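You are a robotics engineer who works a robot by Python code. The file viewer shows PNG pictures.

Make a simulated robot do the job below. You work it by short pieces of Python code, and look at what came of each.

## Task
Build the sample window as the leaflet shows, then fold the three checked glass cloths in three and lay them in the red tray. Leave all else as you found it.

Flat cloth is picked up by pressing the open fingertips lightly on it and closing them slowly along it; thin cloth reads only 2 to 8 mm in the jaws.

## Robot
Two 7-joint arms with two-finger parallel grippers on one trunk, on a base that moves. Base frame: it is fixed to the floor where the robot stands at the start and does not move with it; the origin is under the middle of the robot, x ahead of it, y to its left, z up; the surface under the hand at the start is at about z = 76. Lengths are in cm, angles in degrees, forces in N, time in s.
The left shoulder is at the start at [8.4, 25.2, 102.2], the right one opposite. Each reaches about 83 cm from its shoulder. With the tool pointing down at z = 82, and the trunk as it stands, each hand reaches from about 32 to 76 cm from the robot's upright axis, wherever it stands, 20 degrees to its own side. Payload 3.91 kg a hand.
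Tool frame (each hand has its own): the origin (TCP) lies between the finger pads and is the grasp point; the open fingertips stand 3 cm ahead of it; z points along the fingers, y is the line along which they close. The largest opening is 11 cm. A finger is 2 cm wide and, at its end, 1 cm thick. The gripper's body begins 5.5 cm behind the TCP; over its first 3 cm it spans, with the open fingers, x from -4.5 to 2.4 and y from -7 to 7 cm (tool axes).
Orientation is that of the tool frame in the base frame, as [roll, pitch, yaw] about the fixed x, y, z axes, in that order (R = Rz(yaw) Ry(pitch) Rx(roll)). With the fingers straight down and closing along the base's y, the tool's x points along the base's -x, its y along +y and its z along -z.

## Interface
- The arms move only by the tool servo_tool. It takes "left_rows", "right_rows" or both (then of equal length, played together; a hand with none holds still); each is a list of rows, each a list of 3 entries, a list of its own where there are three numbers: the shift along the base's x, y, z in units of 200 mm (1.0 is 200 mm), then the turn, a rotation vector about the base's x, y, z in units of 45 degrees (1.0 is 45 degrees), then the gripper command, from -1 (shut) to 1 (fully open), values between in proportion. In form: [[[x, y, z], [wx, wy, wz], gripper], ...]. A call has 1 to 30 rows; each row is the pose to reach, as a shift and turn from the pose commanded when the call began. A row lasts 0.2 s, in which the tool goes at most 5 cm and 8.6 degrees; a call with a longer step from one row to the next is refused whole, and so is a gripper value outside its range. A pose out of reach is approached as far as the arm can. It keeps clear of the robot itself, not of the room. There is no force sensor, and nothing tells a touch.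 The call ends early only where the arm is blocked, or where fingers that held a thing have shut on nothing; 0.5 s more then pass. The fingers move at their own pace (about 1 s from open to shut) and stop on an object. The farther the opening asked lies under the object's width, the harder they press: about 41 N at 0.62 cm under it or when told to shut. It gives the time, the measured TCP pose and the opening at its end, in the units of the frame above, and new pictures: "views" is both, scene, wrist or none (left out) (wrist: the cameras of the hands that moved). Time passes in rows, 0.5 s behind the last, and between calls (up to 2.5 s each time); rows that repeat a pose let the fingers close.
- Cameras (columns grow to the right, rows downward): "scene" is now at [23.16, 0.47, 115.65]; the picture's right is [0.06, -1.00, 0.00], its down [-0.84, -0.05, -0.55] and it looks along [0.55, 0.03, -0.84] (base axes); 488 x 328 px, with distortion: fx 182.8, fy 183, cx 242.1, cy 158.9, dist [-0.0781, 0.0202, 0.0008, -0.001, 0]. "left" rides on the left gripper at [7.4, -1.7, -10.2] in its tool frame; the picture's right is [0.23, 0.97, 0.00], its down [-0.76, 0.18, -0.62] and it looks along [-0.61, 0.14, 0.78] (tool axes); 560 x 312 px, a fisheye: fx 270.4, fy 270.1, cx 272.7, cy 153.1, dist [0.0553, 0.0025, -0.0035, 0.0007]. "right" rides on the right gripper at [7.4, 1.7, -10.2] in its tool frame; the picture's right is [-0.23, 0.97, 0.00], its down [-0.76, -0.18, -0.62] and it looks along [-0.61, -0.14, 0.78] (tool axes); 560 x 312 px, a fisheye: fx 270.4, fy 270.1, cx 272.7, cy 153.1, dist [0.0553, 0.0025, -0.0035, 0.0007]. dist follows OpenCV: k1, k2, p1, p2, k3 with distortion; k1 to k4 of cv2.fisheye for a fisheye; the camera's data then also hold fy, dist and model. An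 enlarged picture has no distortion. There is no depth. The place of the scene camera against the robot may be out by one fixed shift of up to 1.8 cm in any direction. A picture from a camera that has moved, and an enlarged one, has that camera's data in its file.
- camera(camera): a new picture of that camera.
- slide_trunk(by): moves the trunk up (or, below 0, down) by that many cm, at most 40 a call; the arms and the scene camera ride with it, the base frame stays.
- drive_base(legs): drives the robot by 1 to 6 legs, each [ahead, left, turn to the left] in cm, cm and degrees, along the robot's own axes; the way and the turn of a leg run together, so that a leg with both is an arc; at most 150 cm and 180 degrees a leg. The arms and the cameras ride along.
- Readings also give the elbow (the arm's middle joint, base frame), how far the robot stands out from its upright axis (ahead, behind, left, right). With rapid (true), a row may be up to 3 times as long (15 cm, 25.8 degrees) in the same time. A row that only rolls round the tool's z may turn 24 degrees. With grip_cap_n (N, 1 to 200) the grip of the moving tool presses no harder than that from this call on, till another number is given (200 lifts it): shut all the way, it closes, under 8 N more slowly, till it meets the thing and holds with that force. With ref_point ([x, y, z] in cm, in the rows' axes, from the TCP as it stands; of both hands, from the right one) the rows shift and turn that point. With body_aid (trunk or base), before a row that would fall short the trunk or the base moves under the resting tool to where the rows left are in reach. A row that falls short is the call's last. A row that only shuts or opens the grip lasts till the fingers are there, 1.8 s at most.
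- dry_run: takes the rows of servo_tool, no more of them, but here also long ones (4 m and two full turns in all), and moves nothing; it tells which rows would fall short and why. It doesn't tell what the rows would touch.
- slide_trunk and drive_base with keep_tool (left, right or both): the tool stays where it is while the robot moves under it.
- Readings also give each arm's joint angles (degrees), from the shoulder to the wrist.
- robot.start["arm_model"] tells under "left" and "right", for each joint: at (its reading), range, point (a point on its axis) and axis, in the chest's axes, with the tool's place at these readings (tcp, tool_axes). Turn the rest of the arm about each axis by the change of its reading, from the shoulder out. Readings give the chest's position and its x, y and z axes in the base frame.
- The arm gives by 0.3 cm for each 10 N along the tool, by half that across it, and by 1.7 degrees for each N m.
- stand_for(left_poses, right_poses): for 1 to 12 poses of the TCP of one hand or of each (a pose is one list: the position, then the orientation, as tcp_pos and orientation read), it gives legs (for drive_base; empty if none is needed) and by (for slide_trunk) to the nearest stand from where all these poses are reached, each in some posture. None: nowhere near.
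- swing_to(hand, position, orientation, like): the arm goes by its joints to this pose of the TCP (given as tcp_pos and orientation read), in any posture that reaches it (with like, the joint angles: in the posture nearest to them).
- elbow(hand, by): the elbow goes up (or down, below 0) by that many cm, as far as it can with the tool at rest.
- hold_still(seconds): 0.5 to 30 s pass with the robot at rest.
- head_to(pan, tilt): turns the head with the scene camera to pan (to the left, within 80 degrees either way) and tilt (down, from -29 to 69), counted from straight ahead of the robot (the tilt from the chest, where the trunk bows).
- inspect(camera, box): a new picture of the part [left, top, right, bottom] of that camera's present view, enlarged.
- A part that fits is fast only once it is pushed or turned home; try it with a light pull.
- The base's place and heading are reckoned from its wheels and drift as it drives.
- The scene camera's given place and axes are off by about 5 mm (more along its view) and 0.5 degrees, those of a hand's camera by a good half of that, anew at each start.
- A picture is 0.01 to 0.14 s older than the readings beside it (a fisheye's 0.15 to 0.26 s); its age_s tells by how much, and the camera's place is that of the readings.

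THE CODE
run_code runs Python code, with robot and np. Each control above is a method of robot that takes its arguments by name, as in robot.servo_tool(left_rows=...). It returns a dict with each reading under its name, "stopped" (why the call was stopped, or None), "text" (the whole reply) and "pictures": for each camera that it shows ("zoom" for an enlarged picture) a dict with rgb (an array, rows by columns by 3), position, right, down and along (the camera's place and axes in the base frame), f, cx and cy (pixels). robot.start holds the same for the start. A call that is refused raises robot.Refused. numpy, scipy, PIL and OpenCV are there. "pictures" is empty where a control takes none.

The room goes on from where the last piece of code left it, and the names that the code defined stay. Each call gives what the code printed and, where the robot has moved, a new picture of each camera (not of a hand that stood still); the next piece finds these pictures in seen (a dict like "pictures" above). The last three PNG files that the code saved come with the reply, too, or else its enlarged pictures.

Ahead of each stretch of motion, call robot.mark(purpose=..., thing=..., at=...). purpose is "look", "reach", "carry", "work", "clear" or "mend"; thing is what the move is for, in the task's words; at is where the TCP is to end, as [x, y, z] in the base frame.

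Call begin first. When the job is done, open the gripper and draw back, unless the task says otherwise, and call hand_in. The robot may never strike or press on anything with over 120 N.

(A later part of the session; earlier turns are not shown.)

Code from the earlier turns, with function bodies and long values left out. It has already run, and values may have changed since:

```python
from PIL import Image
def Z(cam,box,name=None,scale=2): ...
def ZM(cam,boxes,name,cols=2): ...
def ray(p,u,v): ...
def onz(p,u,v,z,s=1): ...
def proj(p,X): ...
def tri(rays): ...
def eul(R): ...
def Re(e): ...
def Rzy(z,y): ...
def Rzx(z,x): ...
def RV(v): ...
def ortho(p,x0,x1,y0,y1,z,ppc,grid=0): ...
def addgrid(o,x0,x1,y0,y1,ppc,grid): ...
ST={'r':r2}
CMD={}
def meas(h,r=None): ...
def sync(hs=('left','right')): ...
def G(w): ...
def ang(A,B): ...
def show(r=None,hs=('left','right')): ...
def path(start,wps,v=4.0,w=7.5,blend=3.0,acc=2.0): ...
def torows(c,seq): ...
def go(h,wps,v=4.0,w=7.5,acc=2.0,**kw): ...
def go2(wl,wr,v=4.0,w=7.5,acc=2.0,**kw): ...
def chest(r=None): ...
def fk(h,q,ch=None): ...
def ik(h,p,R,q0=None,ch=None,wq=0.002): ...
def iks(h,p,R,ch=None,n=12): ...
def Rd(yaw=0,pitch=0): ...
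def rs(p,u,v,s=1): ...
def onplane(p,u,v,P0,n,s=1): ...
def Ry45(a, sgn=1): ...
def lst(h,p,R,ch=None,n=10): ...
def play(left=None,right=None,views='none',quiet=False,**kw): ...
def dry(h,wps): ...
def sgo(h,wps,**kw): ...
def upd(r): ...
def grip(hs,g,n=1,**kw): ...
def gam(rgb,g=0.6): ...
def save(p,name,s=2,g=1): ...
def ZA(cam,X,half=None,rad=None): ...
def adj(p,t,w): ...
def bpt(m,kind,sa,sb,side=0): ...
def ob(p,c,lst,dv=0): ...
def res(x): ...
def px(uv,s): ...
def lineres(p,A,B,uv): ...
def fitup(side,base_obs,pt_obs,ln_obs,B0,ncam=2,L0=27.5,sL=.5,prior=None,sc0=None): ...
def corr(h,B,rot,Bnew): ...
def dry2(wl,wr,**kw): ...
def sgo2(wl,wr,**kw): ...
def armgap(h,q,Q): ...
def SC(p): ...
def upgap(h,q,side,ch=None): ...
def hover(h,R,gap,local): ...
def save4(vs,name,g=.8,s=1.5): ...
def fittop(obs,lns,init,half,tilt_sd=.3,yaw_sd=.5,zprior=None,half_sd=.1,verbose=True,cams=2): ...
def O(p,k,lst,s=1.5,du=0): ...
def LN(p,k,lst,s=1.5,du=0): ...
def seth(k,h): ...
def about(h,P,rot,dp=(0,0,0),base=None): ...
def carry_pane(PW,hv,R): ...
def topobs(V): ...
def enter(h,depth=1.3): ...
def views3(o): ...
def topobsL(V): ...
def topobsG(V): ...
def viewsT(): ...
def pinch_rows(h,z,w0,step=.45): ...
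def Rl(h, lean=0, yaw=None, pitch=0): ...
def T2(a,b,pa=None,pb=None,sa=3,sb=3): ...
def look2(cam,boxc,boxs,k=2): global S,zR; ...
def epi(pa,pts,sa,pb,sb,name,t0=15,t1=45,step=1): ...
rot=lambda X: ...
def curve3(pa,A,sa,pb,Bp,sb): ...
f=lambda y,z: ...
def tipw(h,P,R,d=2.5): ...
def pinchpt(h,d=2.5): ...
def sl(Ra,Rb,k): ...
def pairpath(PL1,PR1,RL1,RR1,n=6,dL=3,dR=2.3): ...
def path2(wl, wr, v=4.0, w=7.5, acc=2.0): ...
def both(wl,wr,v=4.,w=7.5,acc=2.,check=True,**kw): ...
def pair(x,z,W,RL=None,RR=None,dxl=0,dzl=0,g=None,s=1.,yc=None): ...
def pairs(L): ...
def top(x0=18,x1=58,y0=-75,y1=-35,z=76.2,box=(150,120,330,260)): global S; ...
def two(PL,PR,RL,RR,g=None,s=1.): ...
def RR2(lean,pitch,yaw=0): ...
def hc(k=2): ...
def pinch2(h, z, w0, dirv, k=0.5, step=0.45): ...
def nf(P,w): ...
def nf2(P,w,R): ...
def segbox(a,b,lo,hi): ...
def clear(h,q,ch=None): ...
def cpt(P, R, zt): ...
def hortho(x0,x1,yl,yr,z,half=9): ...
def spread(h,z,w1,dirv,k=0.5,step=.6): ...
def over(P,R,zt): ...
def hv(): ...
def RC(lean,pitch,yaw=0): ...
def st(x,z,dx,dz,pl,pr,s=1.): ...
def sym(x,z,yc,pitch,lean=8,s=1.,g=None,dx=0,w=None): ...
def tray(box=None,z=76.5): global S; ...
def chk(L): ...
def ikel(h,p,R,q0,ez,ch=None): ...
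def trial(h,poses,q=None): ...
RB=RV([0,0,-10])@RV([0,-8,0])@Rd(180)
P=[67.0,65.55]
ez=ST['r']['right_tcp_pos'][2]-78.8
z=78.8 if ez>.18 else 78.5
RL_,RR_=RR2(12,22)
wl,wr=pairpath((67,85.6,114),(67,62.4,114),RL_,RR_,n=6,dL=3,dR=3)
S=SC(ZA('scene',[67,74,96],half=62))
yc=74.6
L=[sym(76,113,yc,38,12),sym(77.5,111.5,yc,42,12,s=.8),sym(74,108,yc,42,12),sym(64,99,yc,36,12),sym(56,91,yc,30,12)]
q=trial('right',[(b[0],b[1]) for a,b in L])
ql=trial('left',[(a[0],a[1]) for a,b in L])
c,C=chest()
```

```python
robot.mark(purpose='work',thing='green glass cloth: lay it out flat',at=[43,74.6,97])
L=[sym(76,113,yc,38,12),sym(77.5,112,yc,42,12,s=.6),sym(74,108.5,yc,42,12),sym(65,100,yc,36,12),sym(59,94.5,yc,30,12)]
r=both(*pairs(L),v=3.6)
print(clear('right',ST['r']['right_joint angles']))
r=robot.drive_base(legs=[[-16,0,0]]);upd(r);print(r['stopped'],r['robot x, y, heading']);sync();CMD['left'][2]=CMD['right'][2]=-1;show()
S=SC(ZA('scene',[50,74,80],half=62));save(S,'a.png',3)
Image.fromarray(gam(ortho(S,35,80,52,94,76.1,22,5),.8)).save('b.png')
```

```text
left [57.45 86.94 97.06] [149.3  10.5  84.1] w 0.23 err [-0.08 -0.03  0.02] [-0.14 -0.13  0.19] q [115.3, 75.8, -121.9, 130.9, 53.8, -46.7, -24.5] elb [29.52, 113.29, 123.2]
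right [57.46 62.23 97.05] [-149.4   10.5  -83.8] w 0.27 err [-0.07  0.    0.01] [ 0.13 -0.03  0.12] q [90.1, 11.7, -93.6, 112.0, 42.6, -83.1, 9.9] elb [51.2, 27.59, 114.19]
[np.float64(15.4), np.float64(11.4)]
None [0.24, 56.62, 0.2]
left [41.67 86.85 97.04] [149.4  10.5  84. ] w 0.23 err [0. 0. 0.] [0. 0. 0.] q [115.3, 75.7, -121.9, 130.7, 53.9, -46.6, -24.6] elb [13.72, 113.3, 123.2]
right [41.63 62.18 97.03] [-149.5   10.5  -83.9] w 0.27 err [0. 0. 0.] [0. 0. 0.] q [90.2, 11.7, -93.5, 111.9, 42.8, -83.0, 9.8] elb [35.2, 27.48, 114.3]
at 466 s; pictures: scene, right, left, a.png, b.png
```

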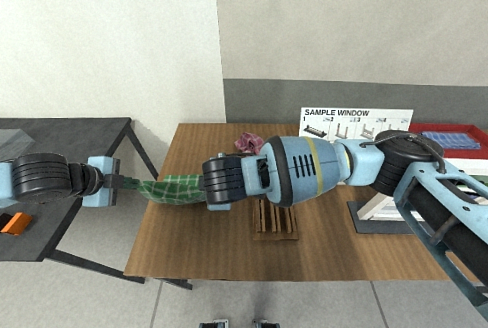

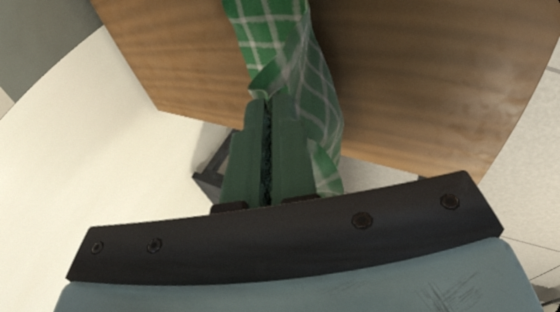

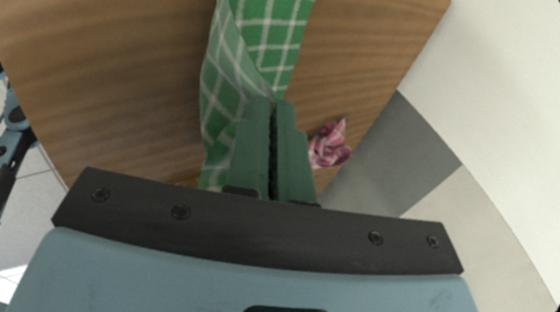

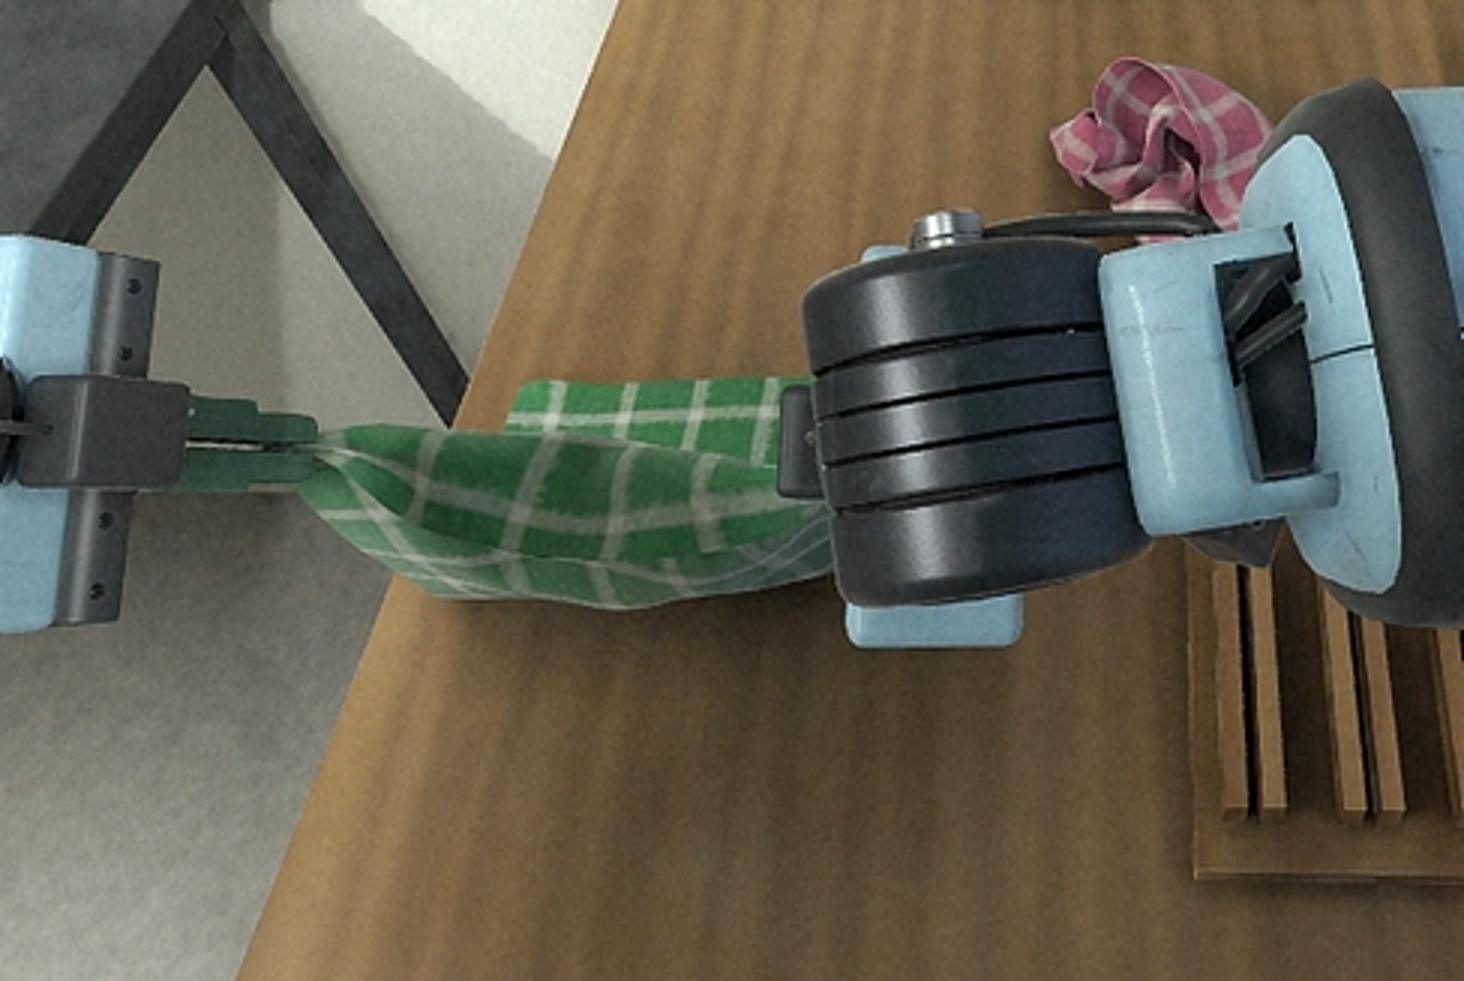

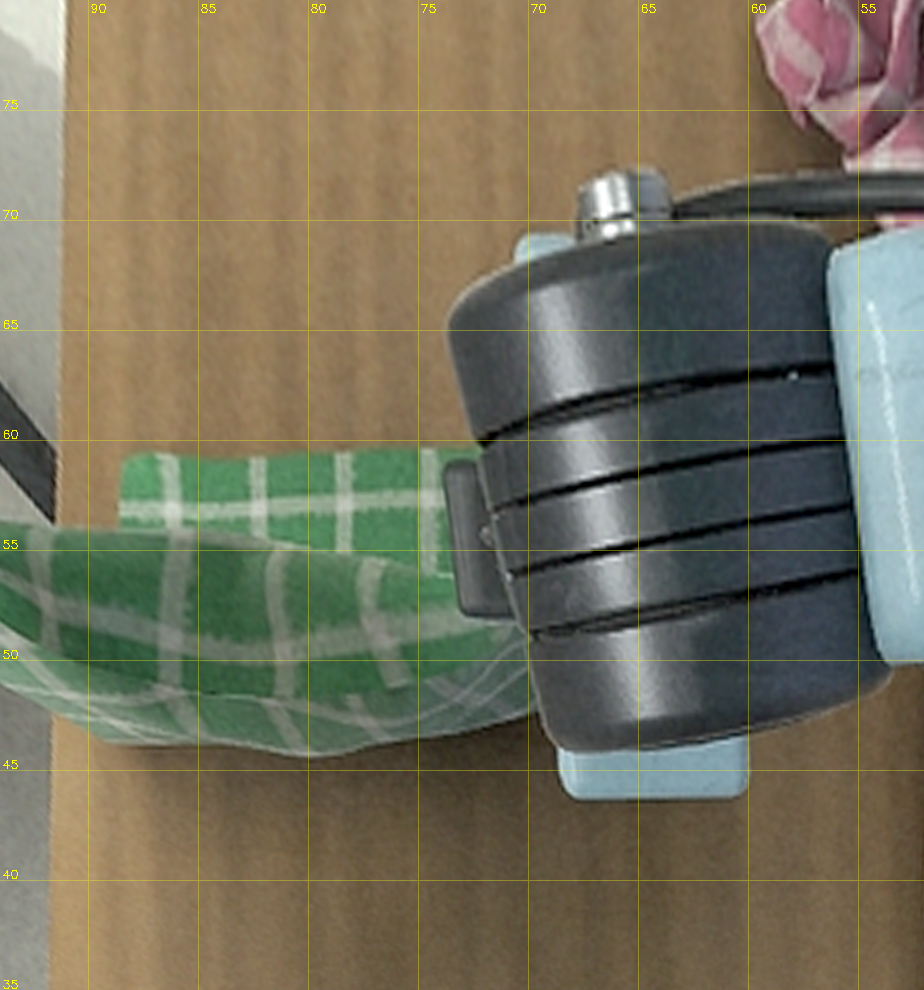

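```python
yc=74.5
L=[sym(35,86,yc,24,10,dx=-.8),sym(28.6,81,yc,18,8,dx=-1.6),sym(27.2,78,yc,14,8,dx=-1.6)]
q=trial('right',[(b[0],b[1]) for a,b in L]);ql=trial('left',[(a[0],a[1]) for a,b in L])
print(dry2(*path2(*pairs(L),3,7.5)))
pr=robot.camera(camera='right')['pictures']['right'];save(pr,'c.png',2.5)
```

```text
0.0 [  81.    9. -101.  114.   37.  -85.   18.] [ 33.  29. 109.] [14.1, 22.2]
   0.0 [  75.    7. -105.  113.   35.  -86.   22.] [ 32.  30. 105.] [16.0, 23.4]
   0.0 [  72.    7. -106.  110.   36.  -82.   21.] [ 31.  30. 104.] [16.2, 24.3]
   0.0 [ 103.   77. -128.  136.   35.  -47.  -12.] [ 13. 114. 121.] [71.4, 54.3]
   0.0 [  94.   76. -132.  138.   24.  -49.   -4.] [ 13. 113. 119.] [72.0, 57.1]
   0.0 [  91.   73. -133.  134.   25.  -47.   -3.] [ 14. 113. 118.] [72.1, 57.7]
True
at 466 s; pictures: scene, c.png
```

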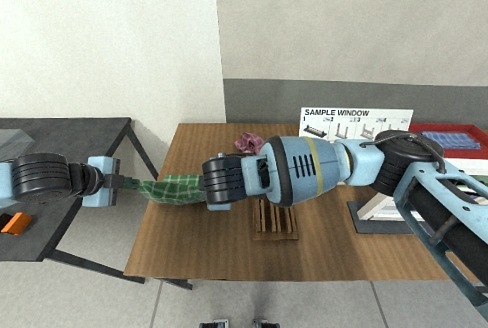

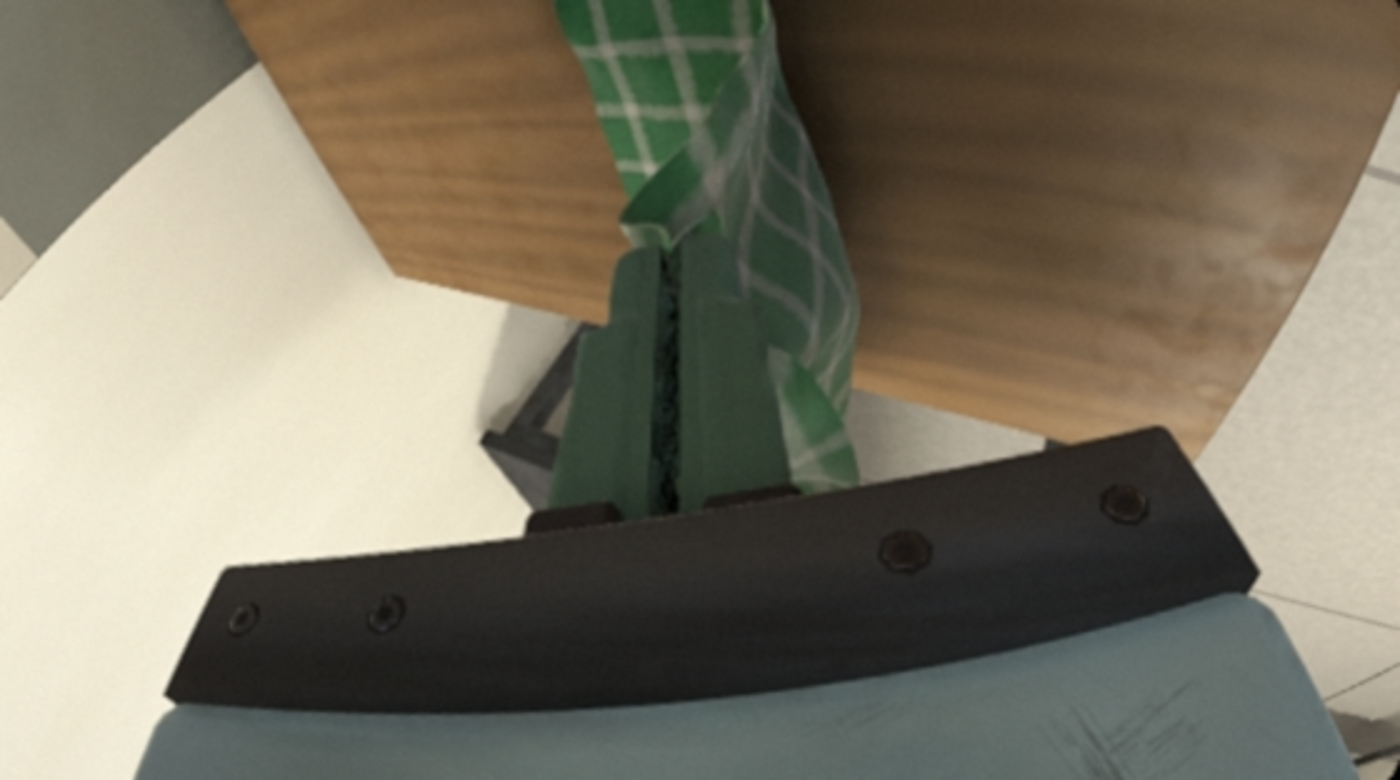

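```python
robot.mark(purpose='work',thing='green glass cloth: lay it out flat',at=[27,74.5,84])
L=[sym(35,86.5,yc,24,10,dx=-.8),sym(28.3,81.3,yc,18,8,dx=-1.6,w=23.9)]
r=both(*pairs(L),v=3)
print(clear('right',ST['r']['right_joint angles']))
S=SC(ZA('scene',[40,74,78],half=75));save(S,'a.png',3)
Image.fromarray(gam(ortho(S,18,63,52,94,76.1,22,5),.8)).save('b.png');hv()
```

```text
left [26.52 86.88 84.16] [161.9   7.7  87.4] w 0.23 err [-0.06  0.01  0.03] [-0.09  0.07 -0.12] q [87.4, 78.6, -124.4, 138.4, 25.8, -49.8, -7.7] elb [11.01, 113.81, 118.49]
right [28.1  62.08 84.17] [-161.7    7.6  -87.5] w 0.27 err [-0.08 -0.05  0.04] [-0.   -0.13 -0.  ] q [74.5, 6.9, -104.8, 114.1, 35.3, -86.6, 22.1] elb [31.6, 30.2, 105.29]
[np.float64(15.9), np.float64(23.5)]
at 468 s; pictures: scene, right, left, a.png, b.png, c.png
```

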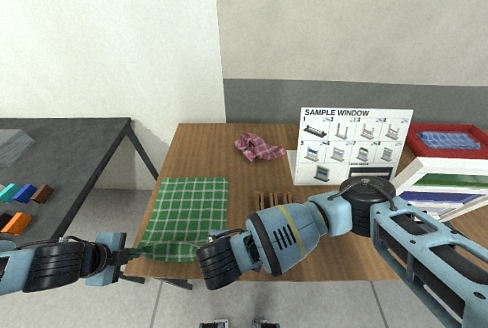

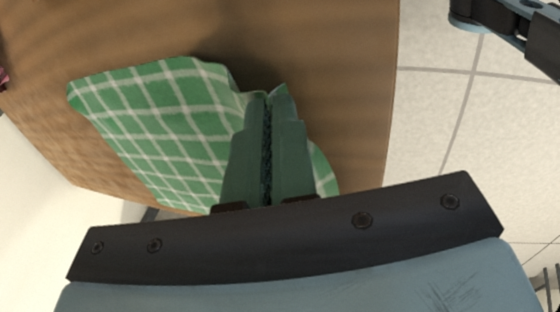

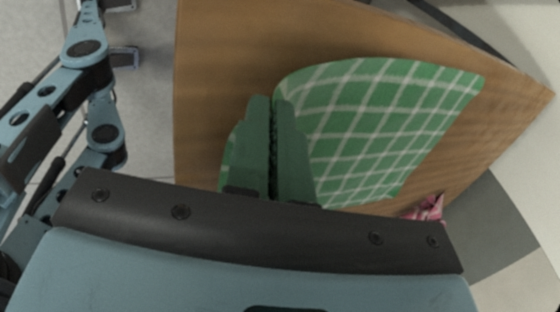

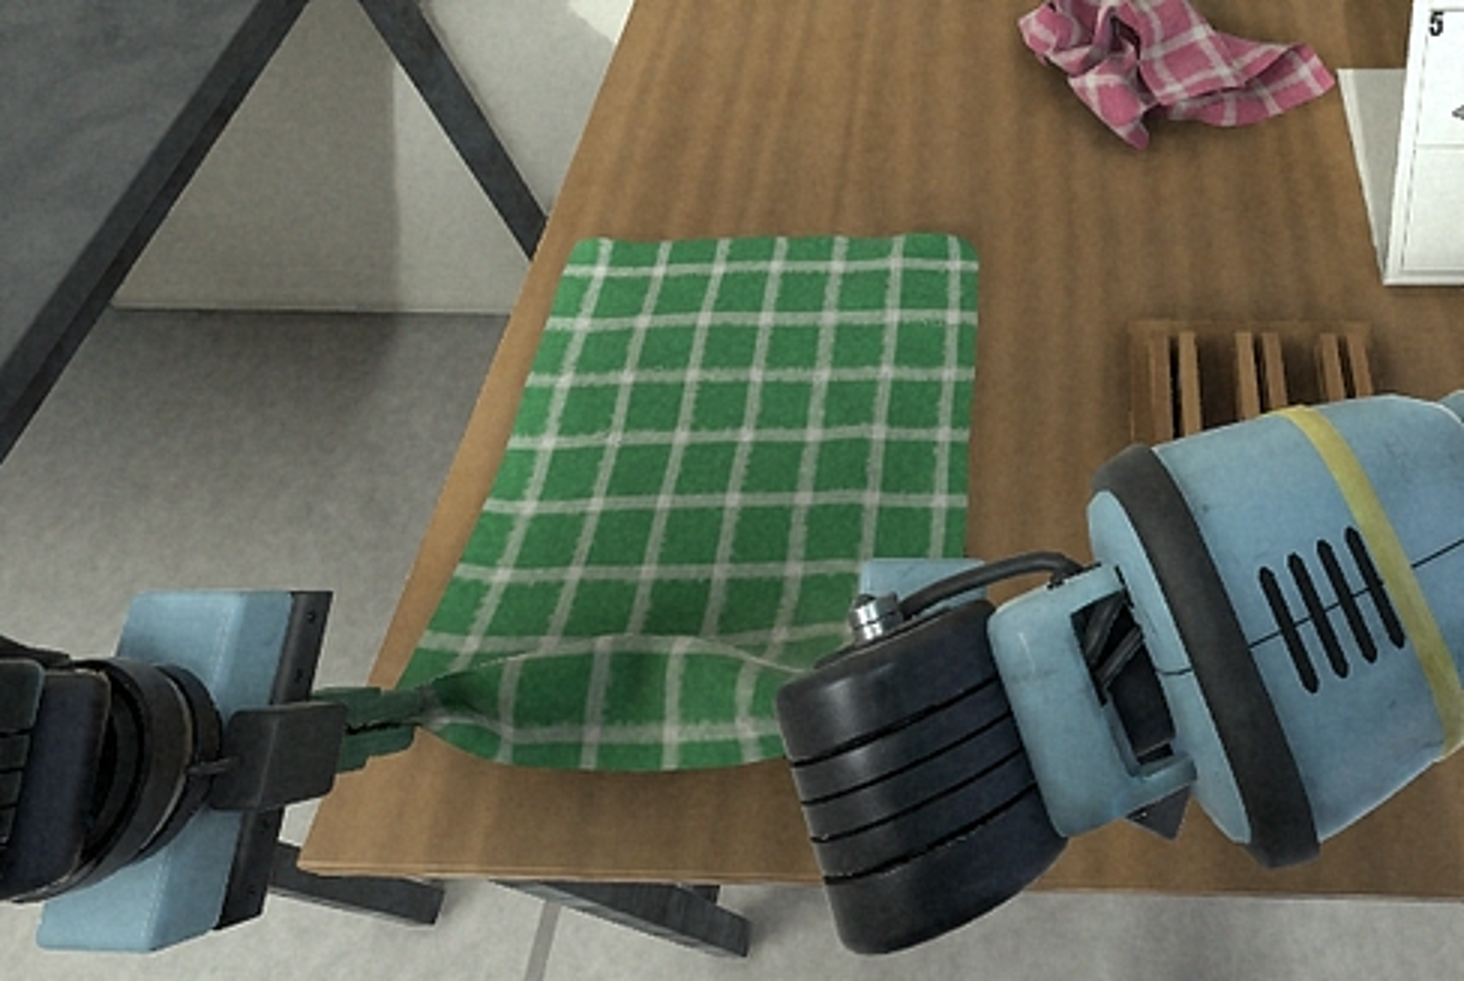

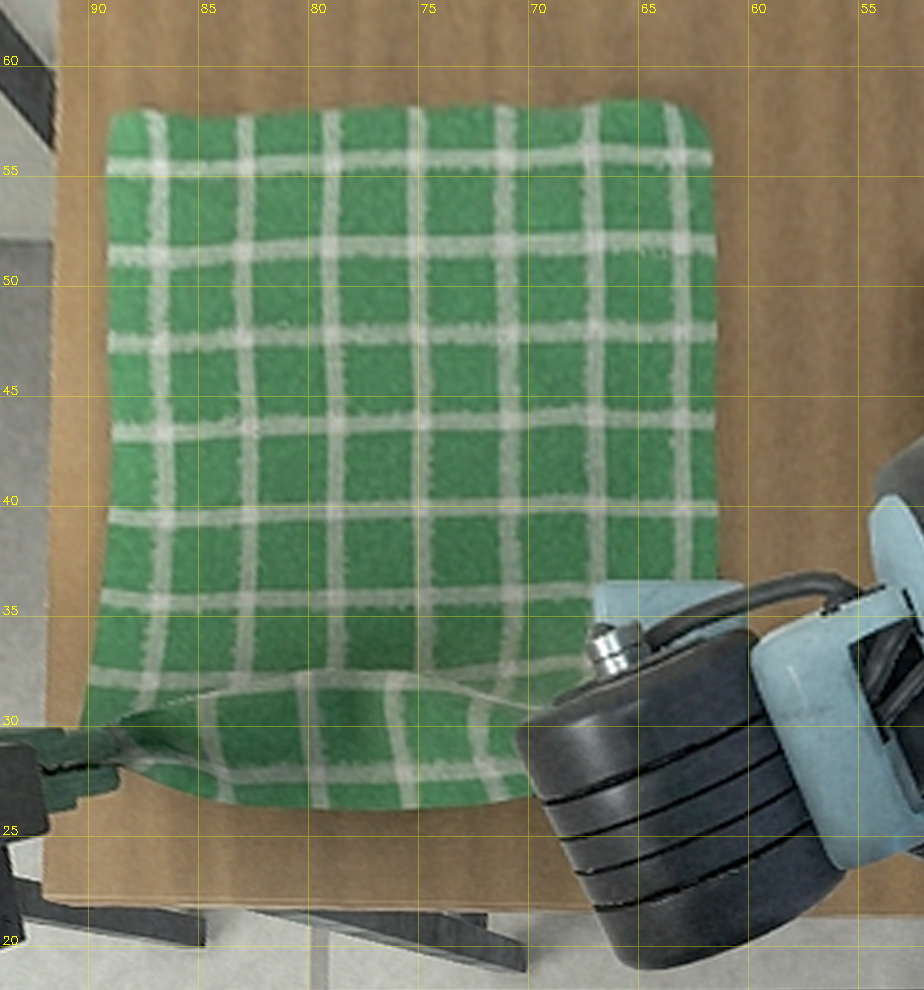

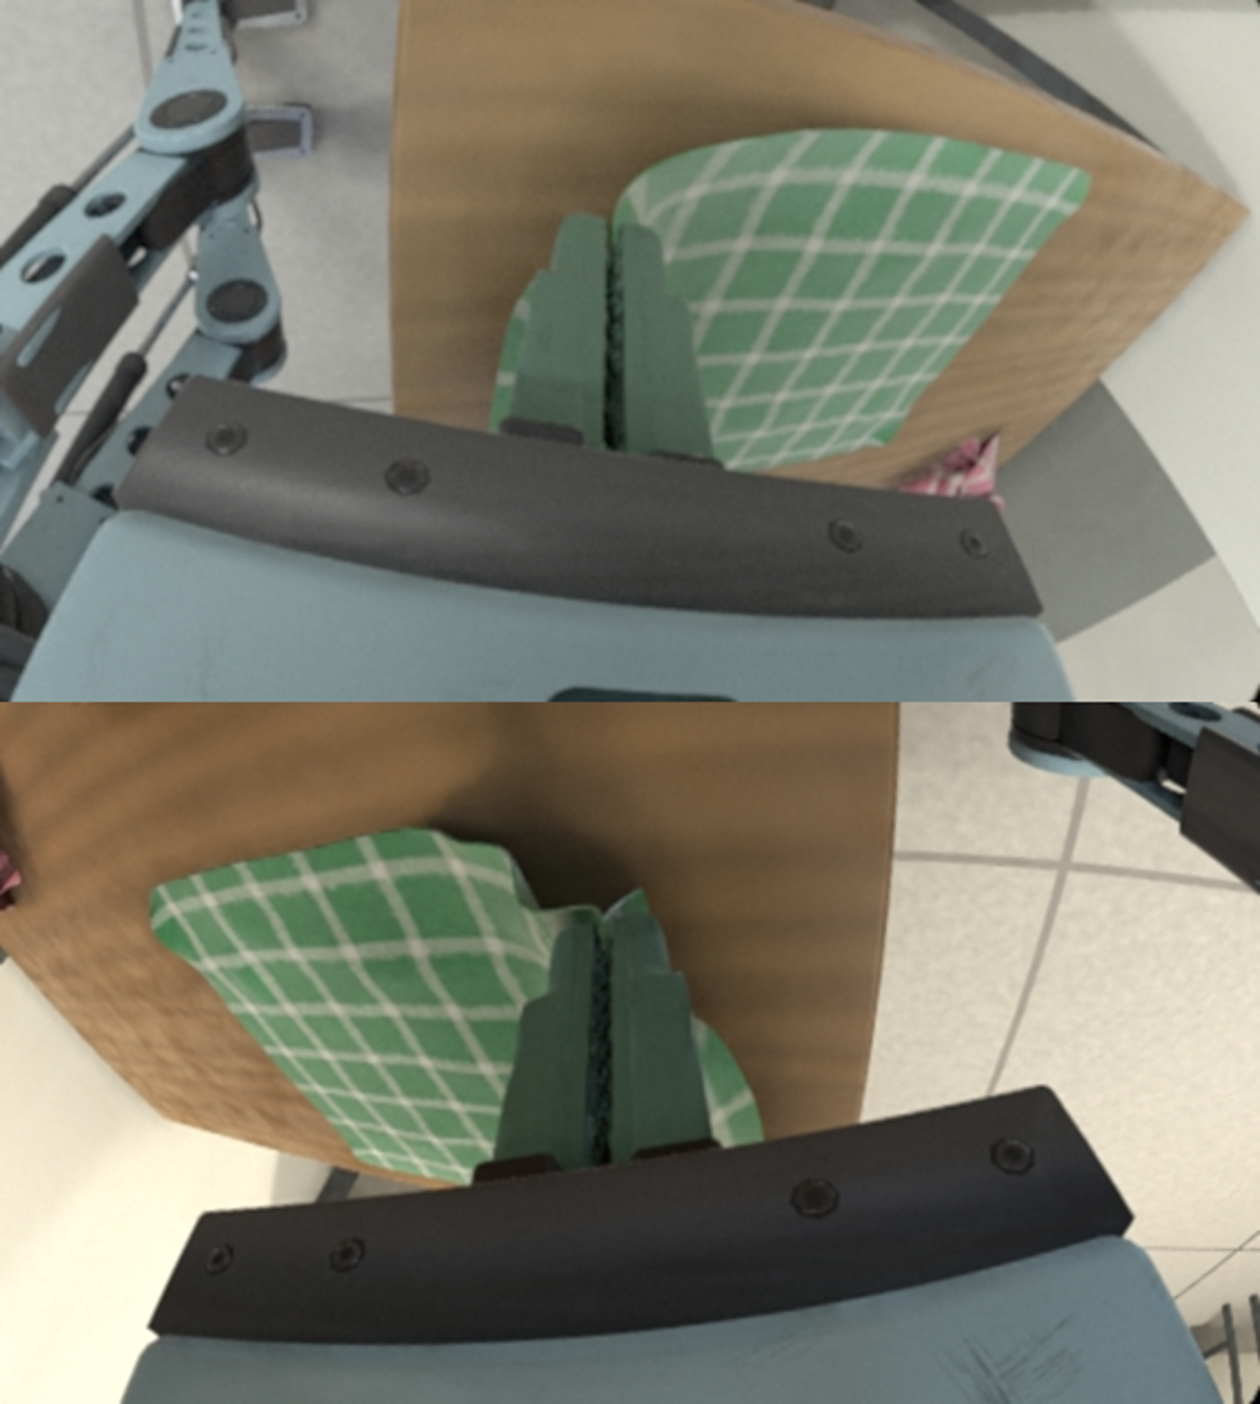

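```python
L=[sym(27,80.2,yc,17,8,dx=-1.6,w=24),sym(26.6,77.5,yc,15,8,dx=-1.6,w=24.2,s=.6),sym(26.4,77.6,yc,15,8,dx=-1.6,w=24.2,g=G(2.4),s=.03),sym(24.3,78.6,yc,15,8,dx=-1.6,w=24.2,s=.5),sym(25,82,yc,10,8,dx=-1,w=24.2,g=G(3.5))]
r=both(*pairs(L),v=2.5)
robot.mark(purpose='reach',thing='green glass cloth, side edges at one third',at=[33.7,75,85])
r=both(*pairs([sym(33.7,82,75.1,0,8,w=24.2,g=G(4.6))]),v=3)
print(clear('right',ST['r']['right_joint angles']))
S=SC(ZA('scene',[40,74,78],half=75));save(S,'a.png',3)
hortho(20,44,86,63,76.1,7);hv()
```

```text
left [23.9  87.03 84.97] [169.8   8.1  88.7] w 3.53 err [-0.08  0.01  0.04] [-0.22 -0.1   0.11] q [88.6, 80.9, -123.1, 140.5, 38.4, -52.6, -15.2] elb [9.8, 114.09, 119.0]
right [24.96 61.93 84.97] [-170.     7.9  -88.5] w 3.53 err [-0.02 -0.05  0.04] [0.02 0.1  0.12] q [73.2, 7.4, -102.0, 116.7, 42.7, -87.3, 22.0] elb [31.19, 29.89, 104.7]
left [33.64 87.65 85.01] [179.9   8.2  90. ] w 4.64 err [-0.06  0.03  0.04] [-0.2  -0.1   0.01] q [95.6, 68.3, -116.5, 120.4, 72.4, -55.4, -34.2] elb [17.3, 111.61, 119.09]
right [33.61 62.57 85.06] [-180.     7.9  -90.1] w 4.67 err [-0.09 -0.01  0.09] [-0.1  0.  -0.1] q [76.8, 8.6, -94.0, 99.4, 60.9, -79.0, 2.9] elb [32.49, 29.31, 107.02]
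[np.float64(14.7), np.float64(22.4)]
at 473 s; pictures: scene, right, left, a.png, b.png, c.png
```

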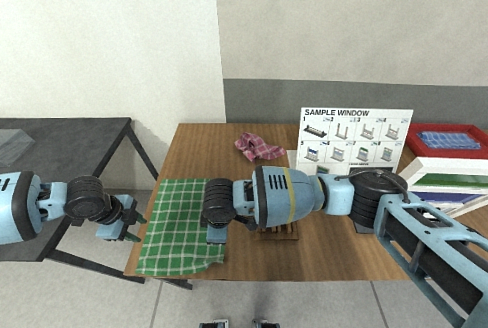

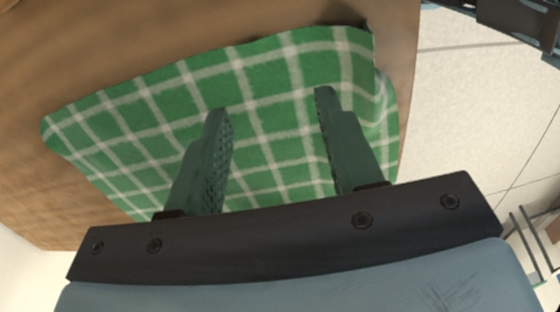

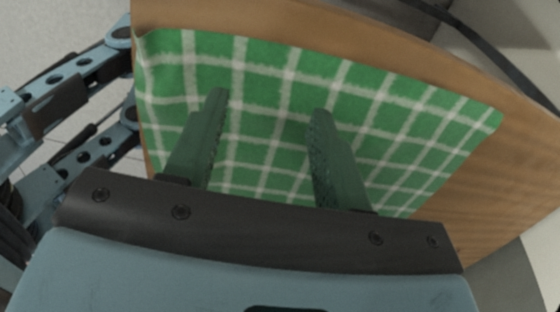

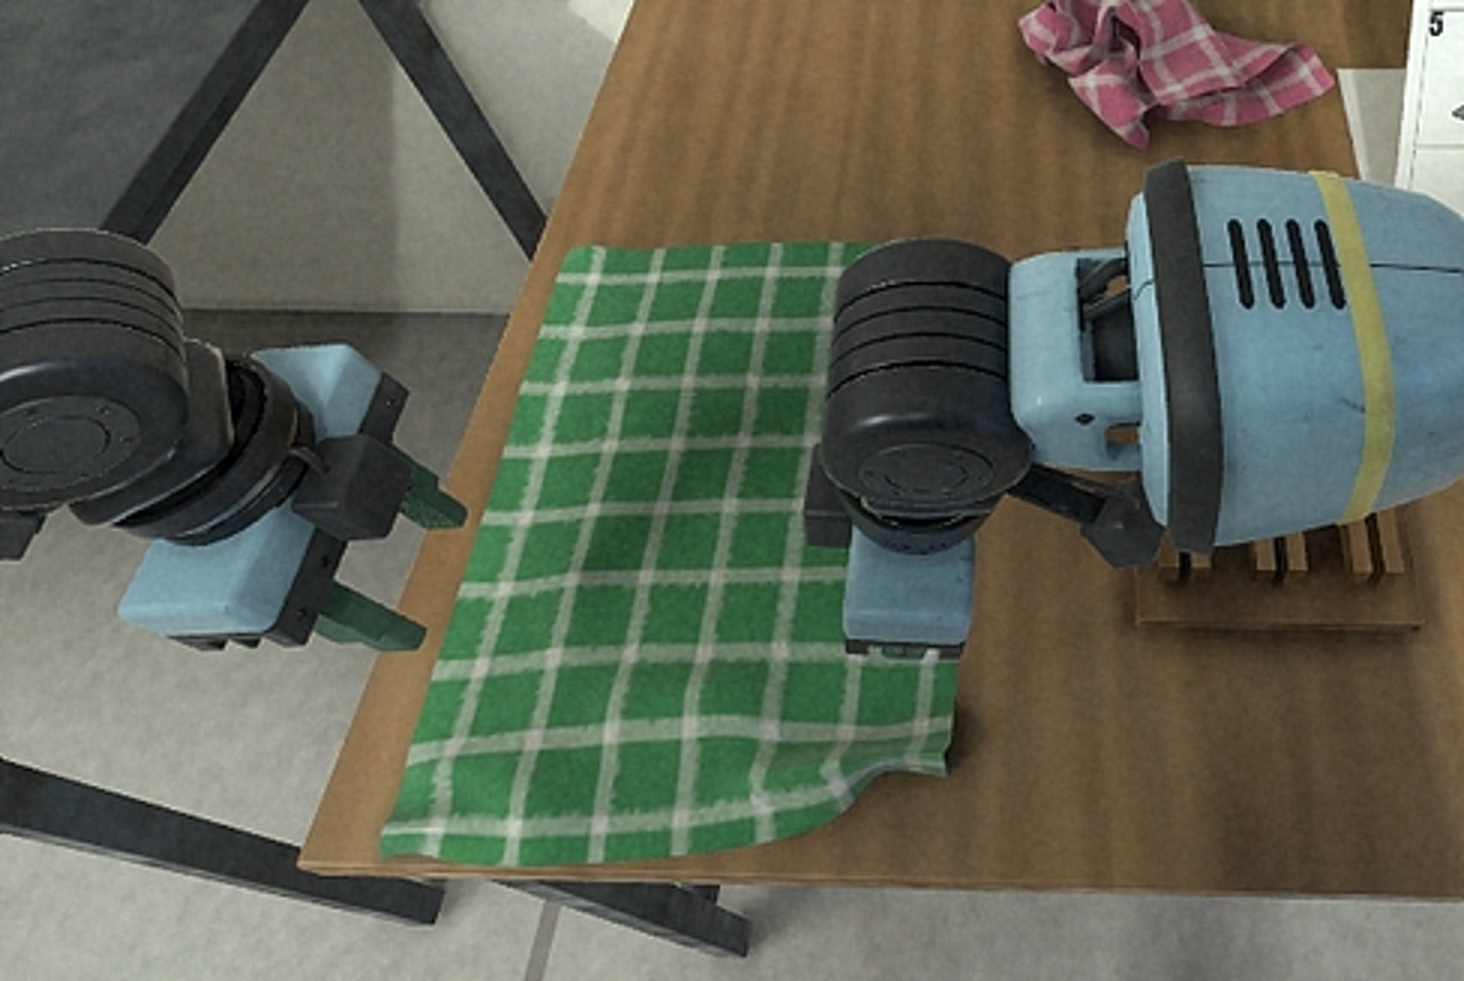

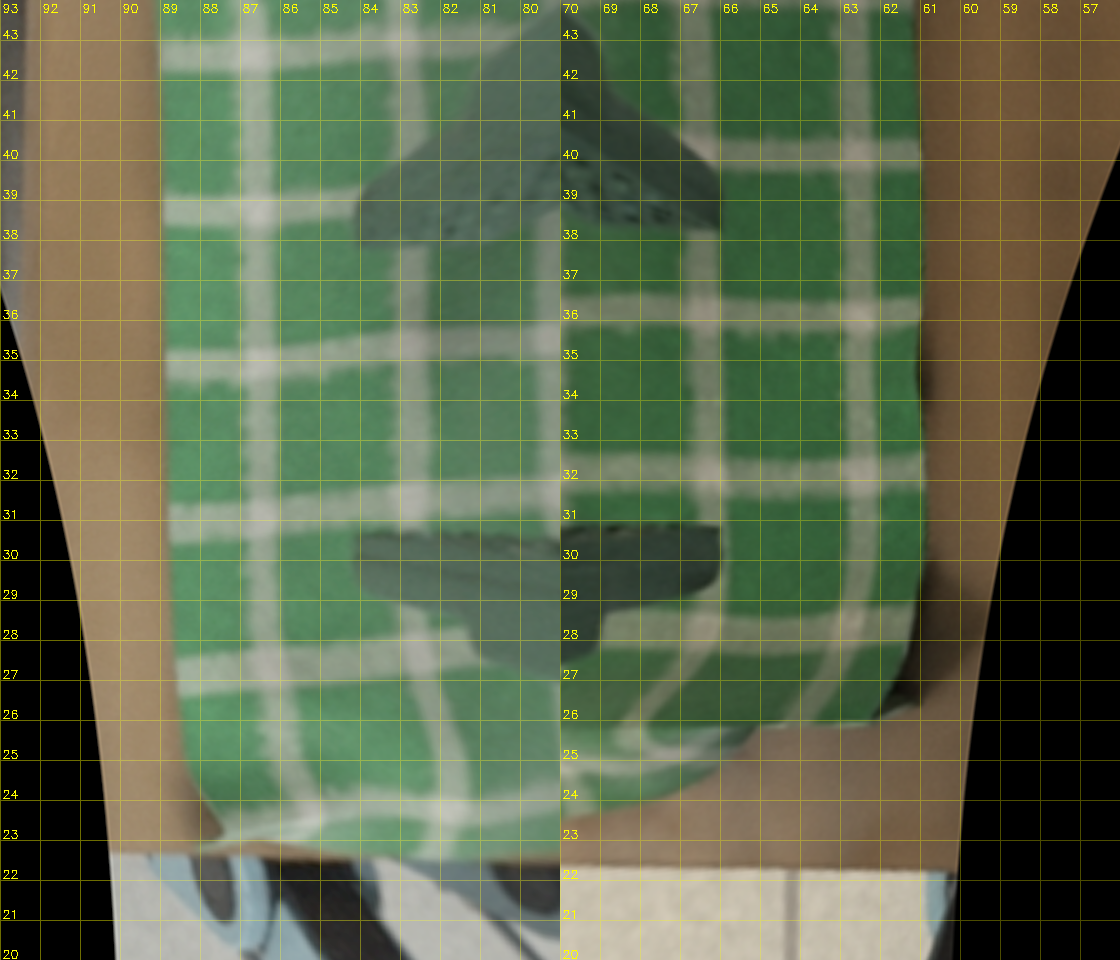

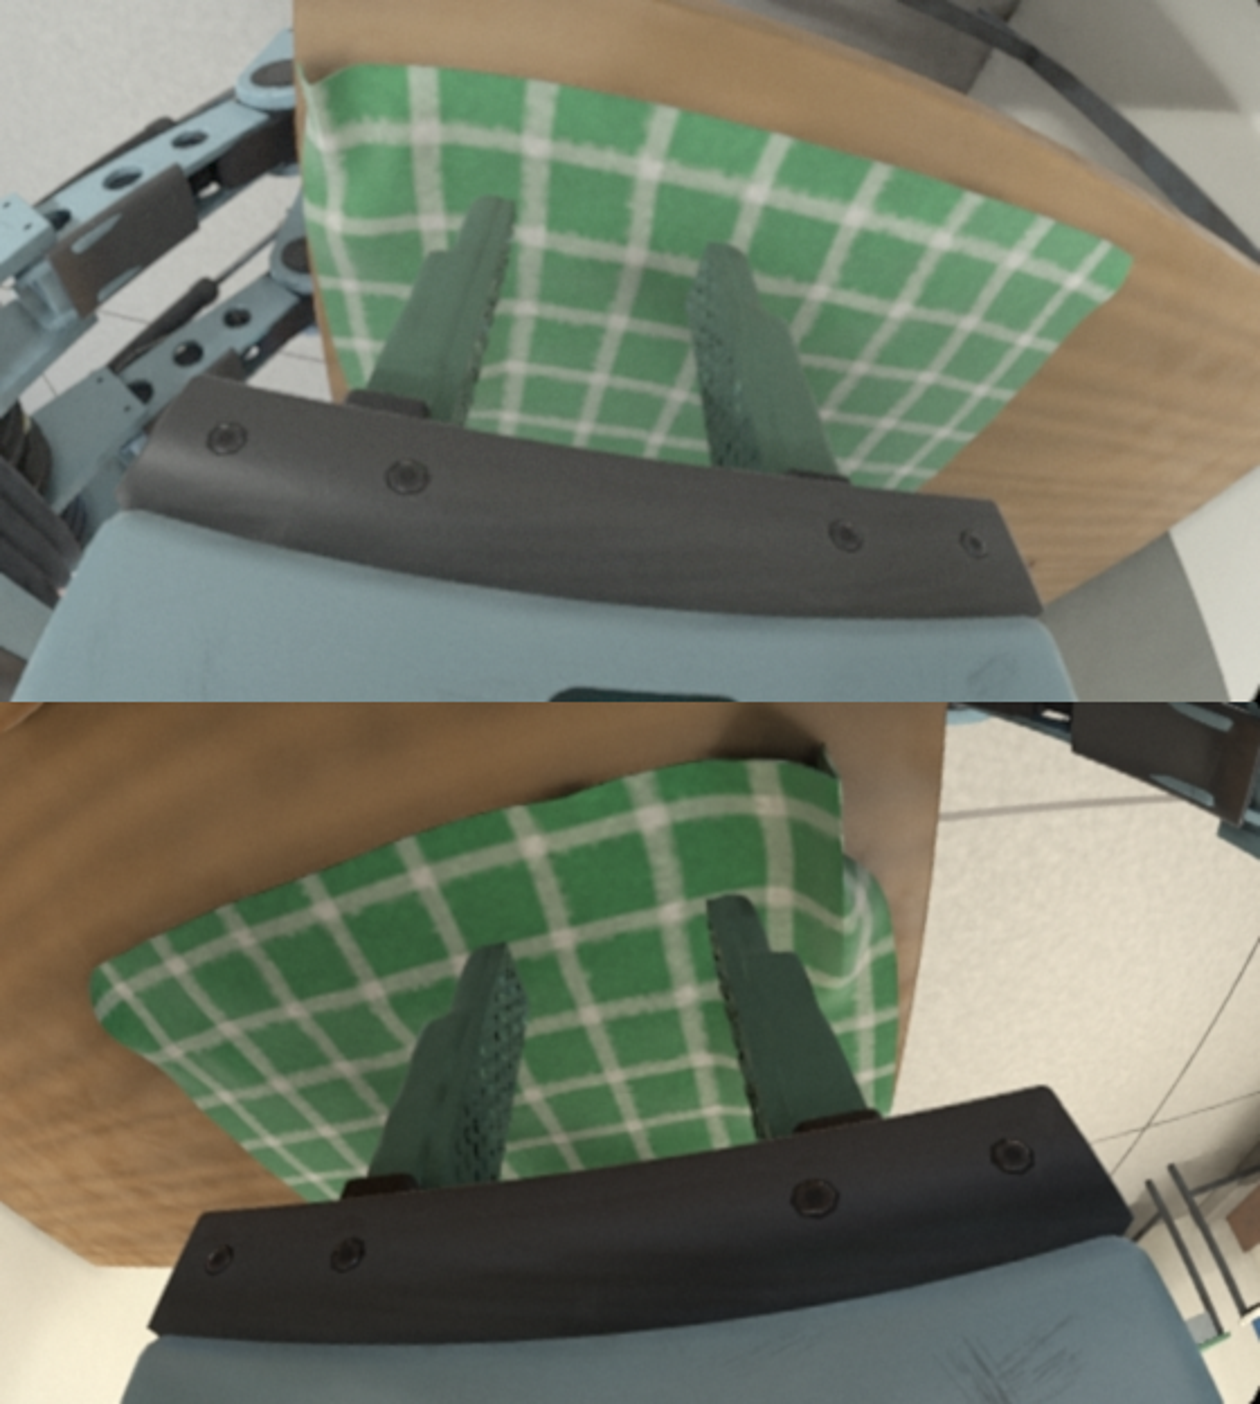

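```python
robot.mark(purpose='reach',thing='green glass cloth, side edges at one third',at=[33.5,75,78.7])
RL_,RR_=RR2(8,0,0)
PL=[32.9,87.05];PR=[34.15,62.75]
r=both([(over(PL,RL_,80.2),RL_,G(4.6)),(over(PL,RL_,78.62),RL_,None,.3)],[(over(PR,RR_,80.3),RR_,G(4.6)),(over(PR,RR_,78.78),RR_,None,.3)],v=3)
zl=78.62 if ST['r']['left_tcp_pos'][2]-78.62>.17 else 78.35
zr=78.78 if ST['r']['right_tcp_pos'][2]-78.78>.17 else 78.5
print(zl,zr)
r=play(left=pinch2('left',zl,4.6,[0,0,0],step=.42),right=pinch2('right',zr,4.6,[0,0,0],step=.42))
hc();
```

```text
left [32.81 87.45 78.95] [179.9   8.   89.9] w 4.56 err [-0.09 -0.05  0.33] [-0.   -0.1  -0.09] q [87.4, 63.7, -117.7, 114.0, 66.1, -48.5, -31.9] elb [18.8, 110.3, 116.39]
right [34.08 62.32 79.12] [-179.9    8.   -89.9] w 4.56 err [-0.07  0.02  0.34] [ 0.   -0.1   0.09] q [71.9, 7.9, -96.8, 91.7, 56.7, -73.0, -1.3] elb [30.92, 29.69, 104.4]
78.62 78.78
left [32.89 87.46 78.97] [179.6   7.9  90. ] w 0.72 err [-0.01 -0.04  0.35] [ 0.1  -0.4   0.06] q [87.3, 63.7, -117.5, 114.1, 65.7, -48.4, -31.6] elb [18.8, 110.3, 116.39]
right [34.03 62.35 79.14] [-179.7    8.2  -90. ] w 0.68 err [-0.12  0.05  0.36] [ 0.2  -0.3  -0.04] q [71.7, 8.1, -96.8, 92.1, 56.3, -72.9, -1.0] elb [30.89, 29.59, 104.3]
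at 483 s; pictures: scene, right, left, c.png
```

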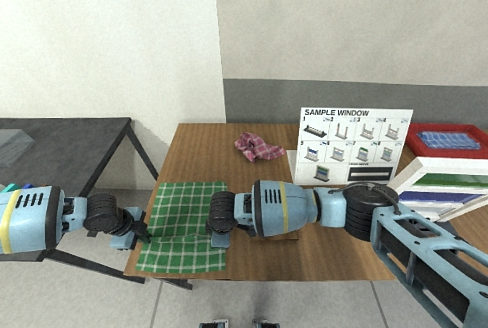

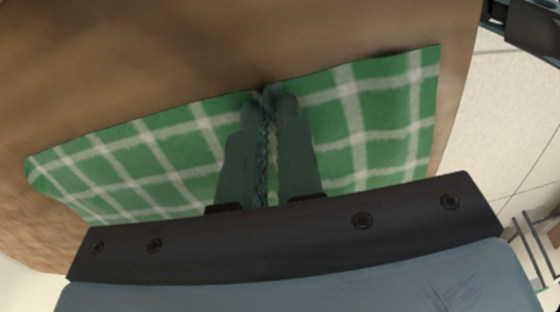

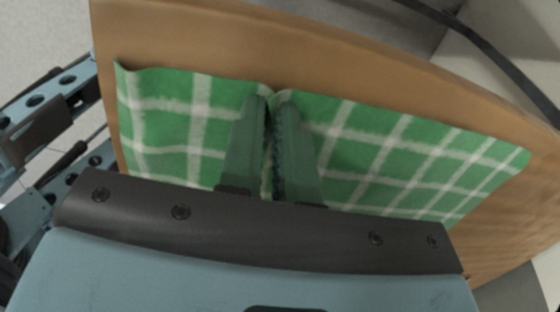

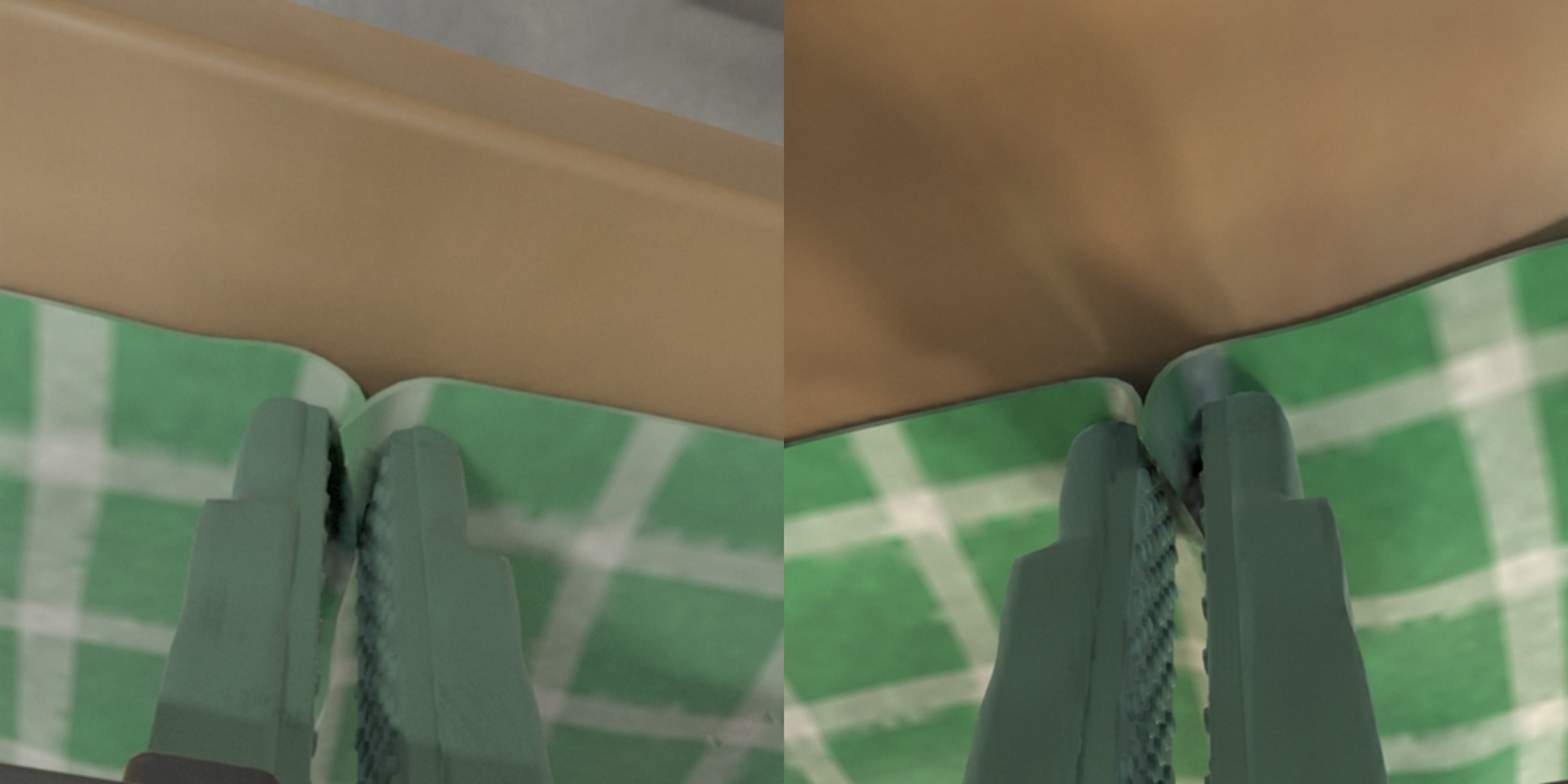

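```python
robot.mark(purpose='carry',thing='green glass cloth',at=[38,75,92])
W=24.2;yc=74.9
r=both(*pairs([sym(34,79,yc,0,8,dx=-1.0,s=.5),sym(37,88,yc,4,8,dx=-.4)]),v=2.5)
hc();S=SC(ZA('scene',[40,74,82],half=75));save(S,'a.png',3)
```

```text
left [36.54 87.4  90.98] [176.1   8.   89.4] w 0.23 err [-0.05 -0.02  0.02] [-0.02  0.14 -0.06] q [101.0, 70.2, -111.2, 123.0, 76.4, -61.4, -35.4] elb [16.7, 111.99, 120.91]
right [36.89 62.31 91.05] [-176.2    8.   -89.7] w 0.23 err [-0.1  -0.07  0.09] [ 0.02  0.24 -0.23] q [82.7, 9.4, -89.8, 101.5, 63.9, -83.2, 2.3] elb [34.01, 28.91, 110.41]
at 487 s; pictures: scene, right, left, c.png, a.png
```

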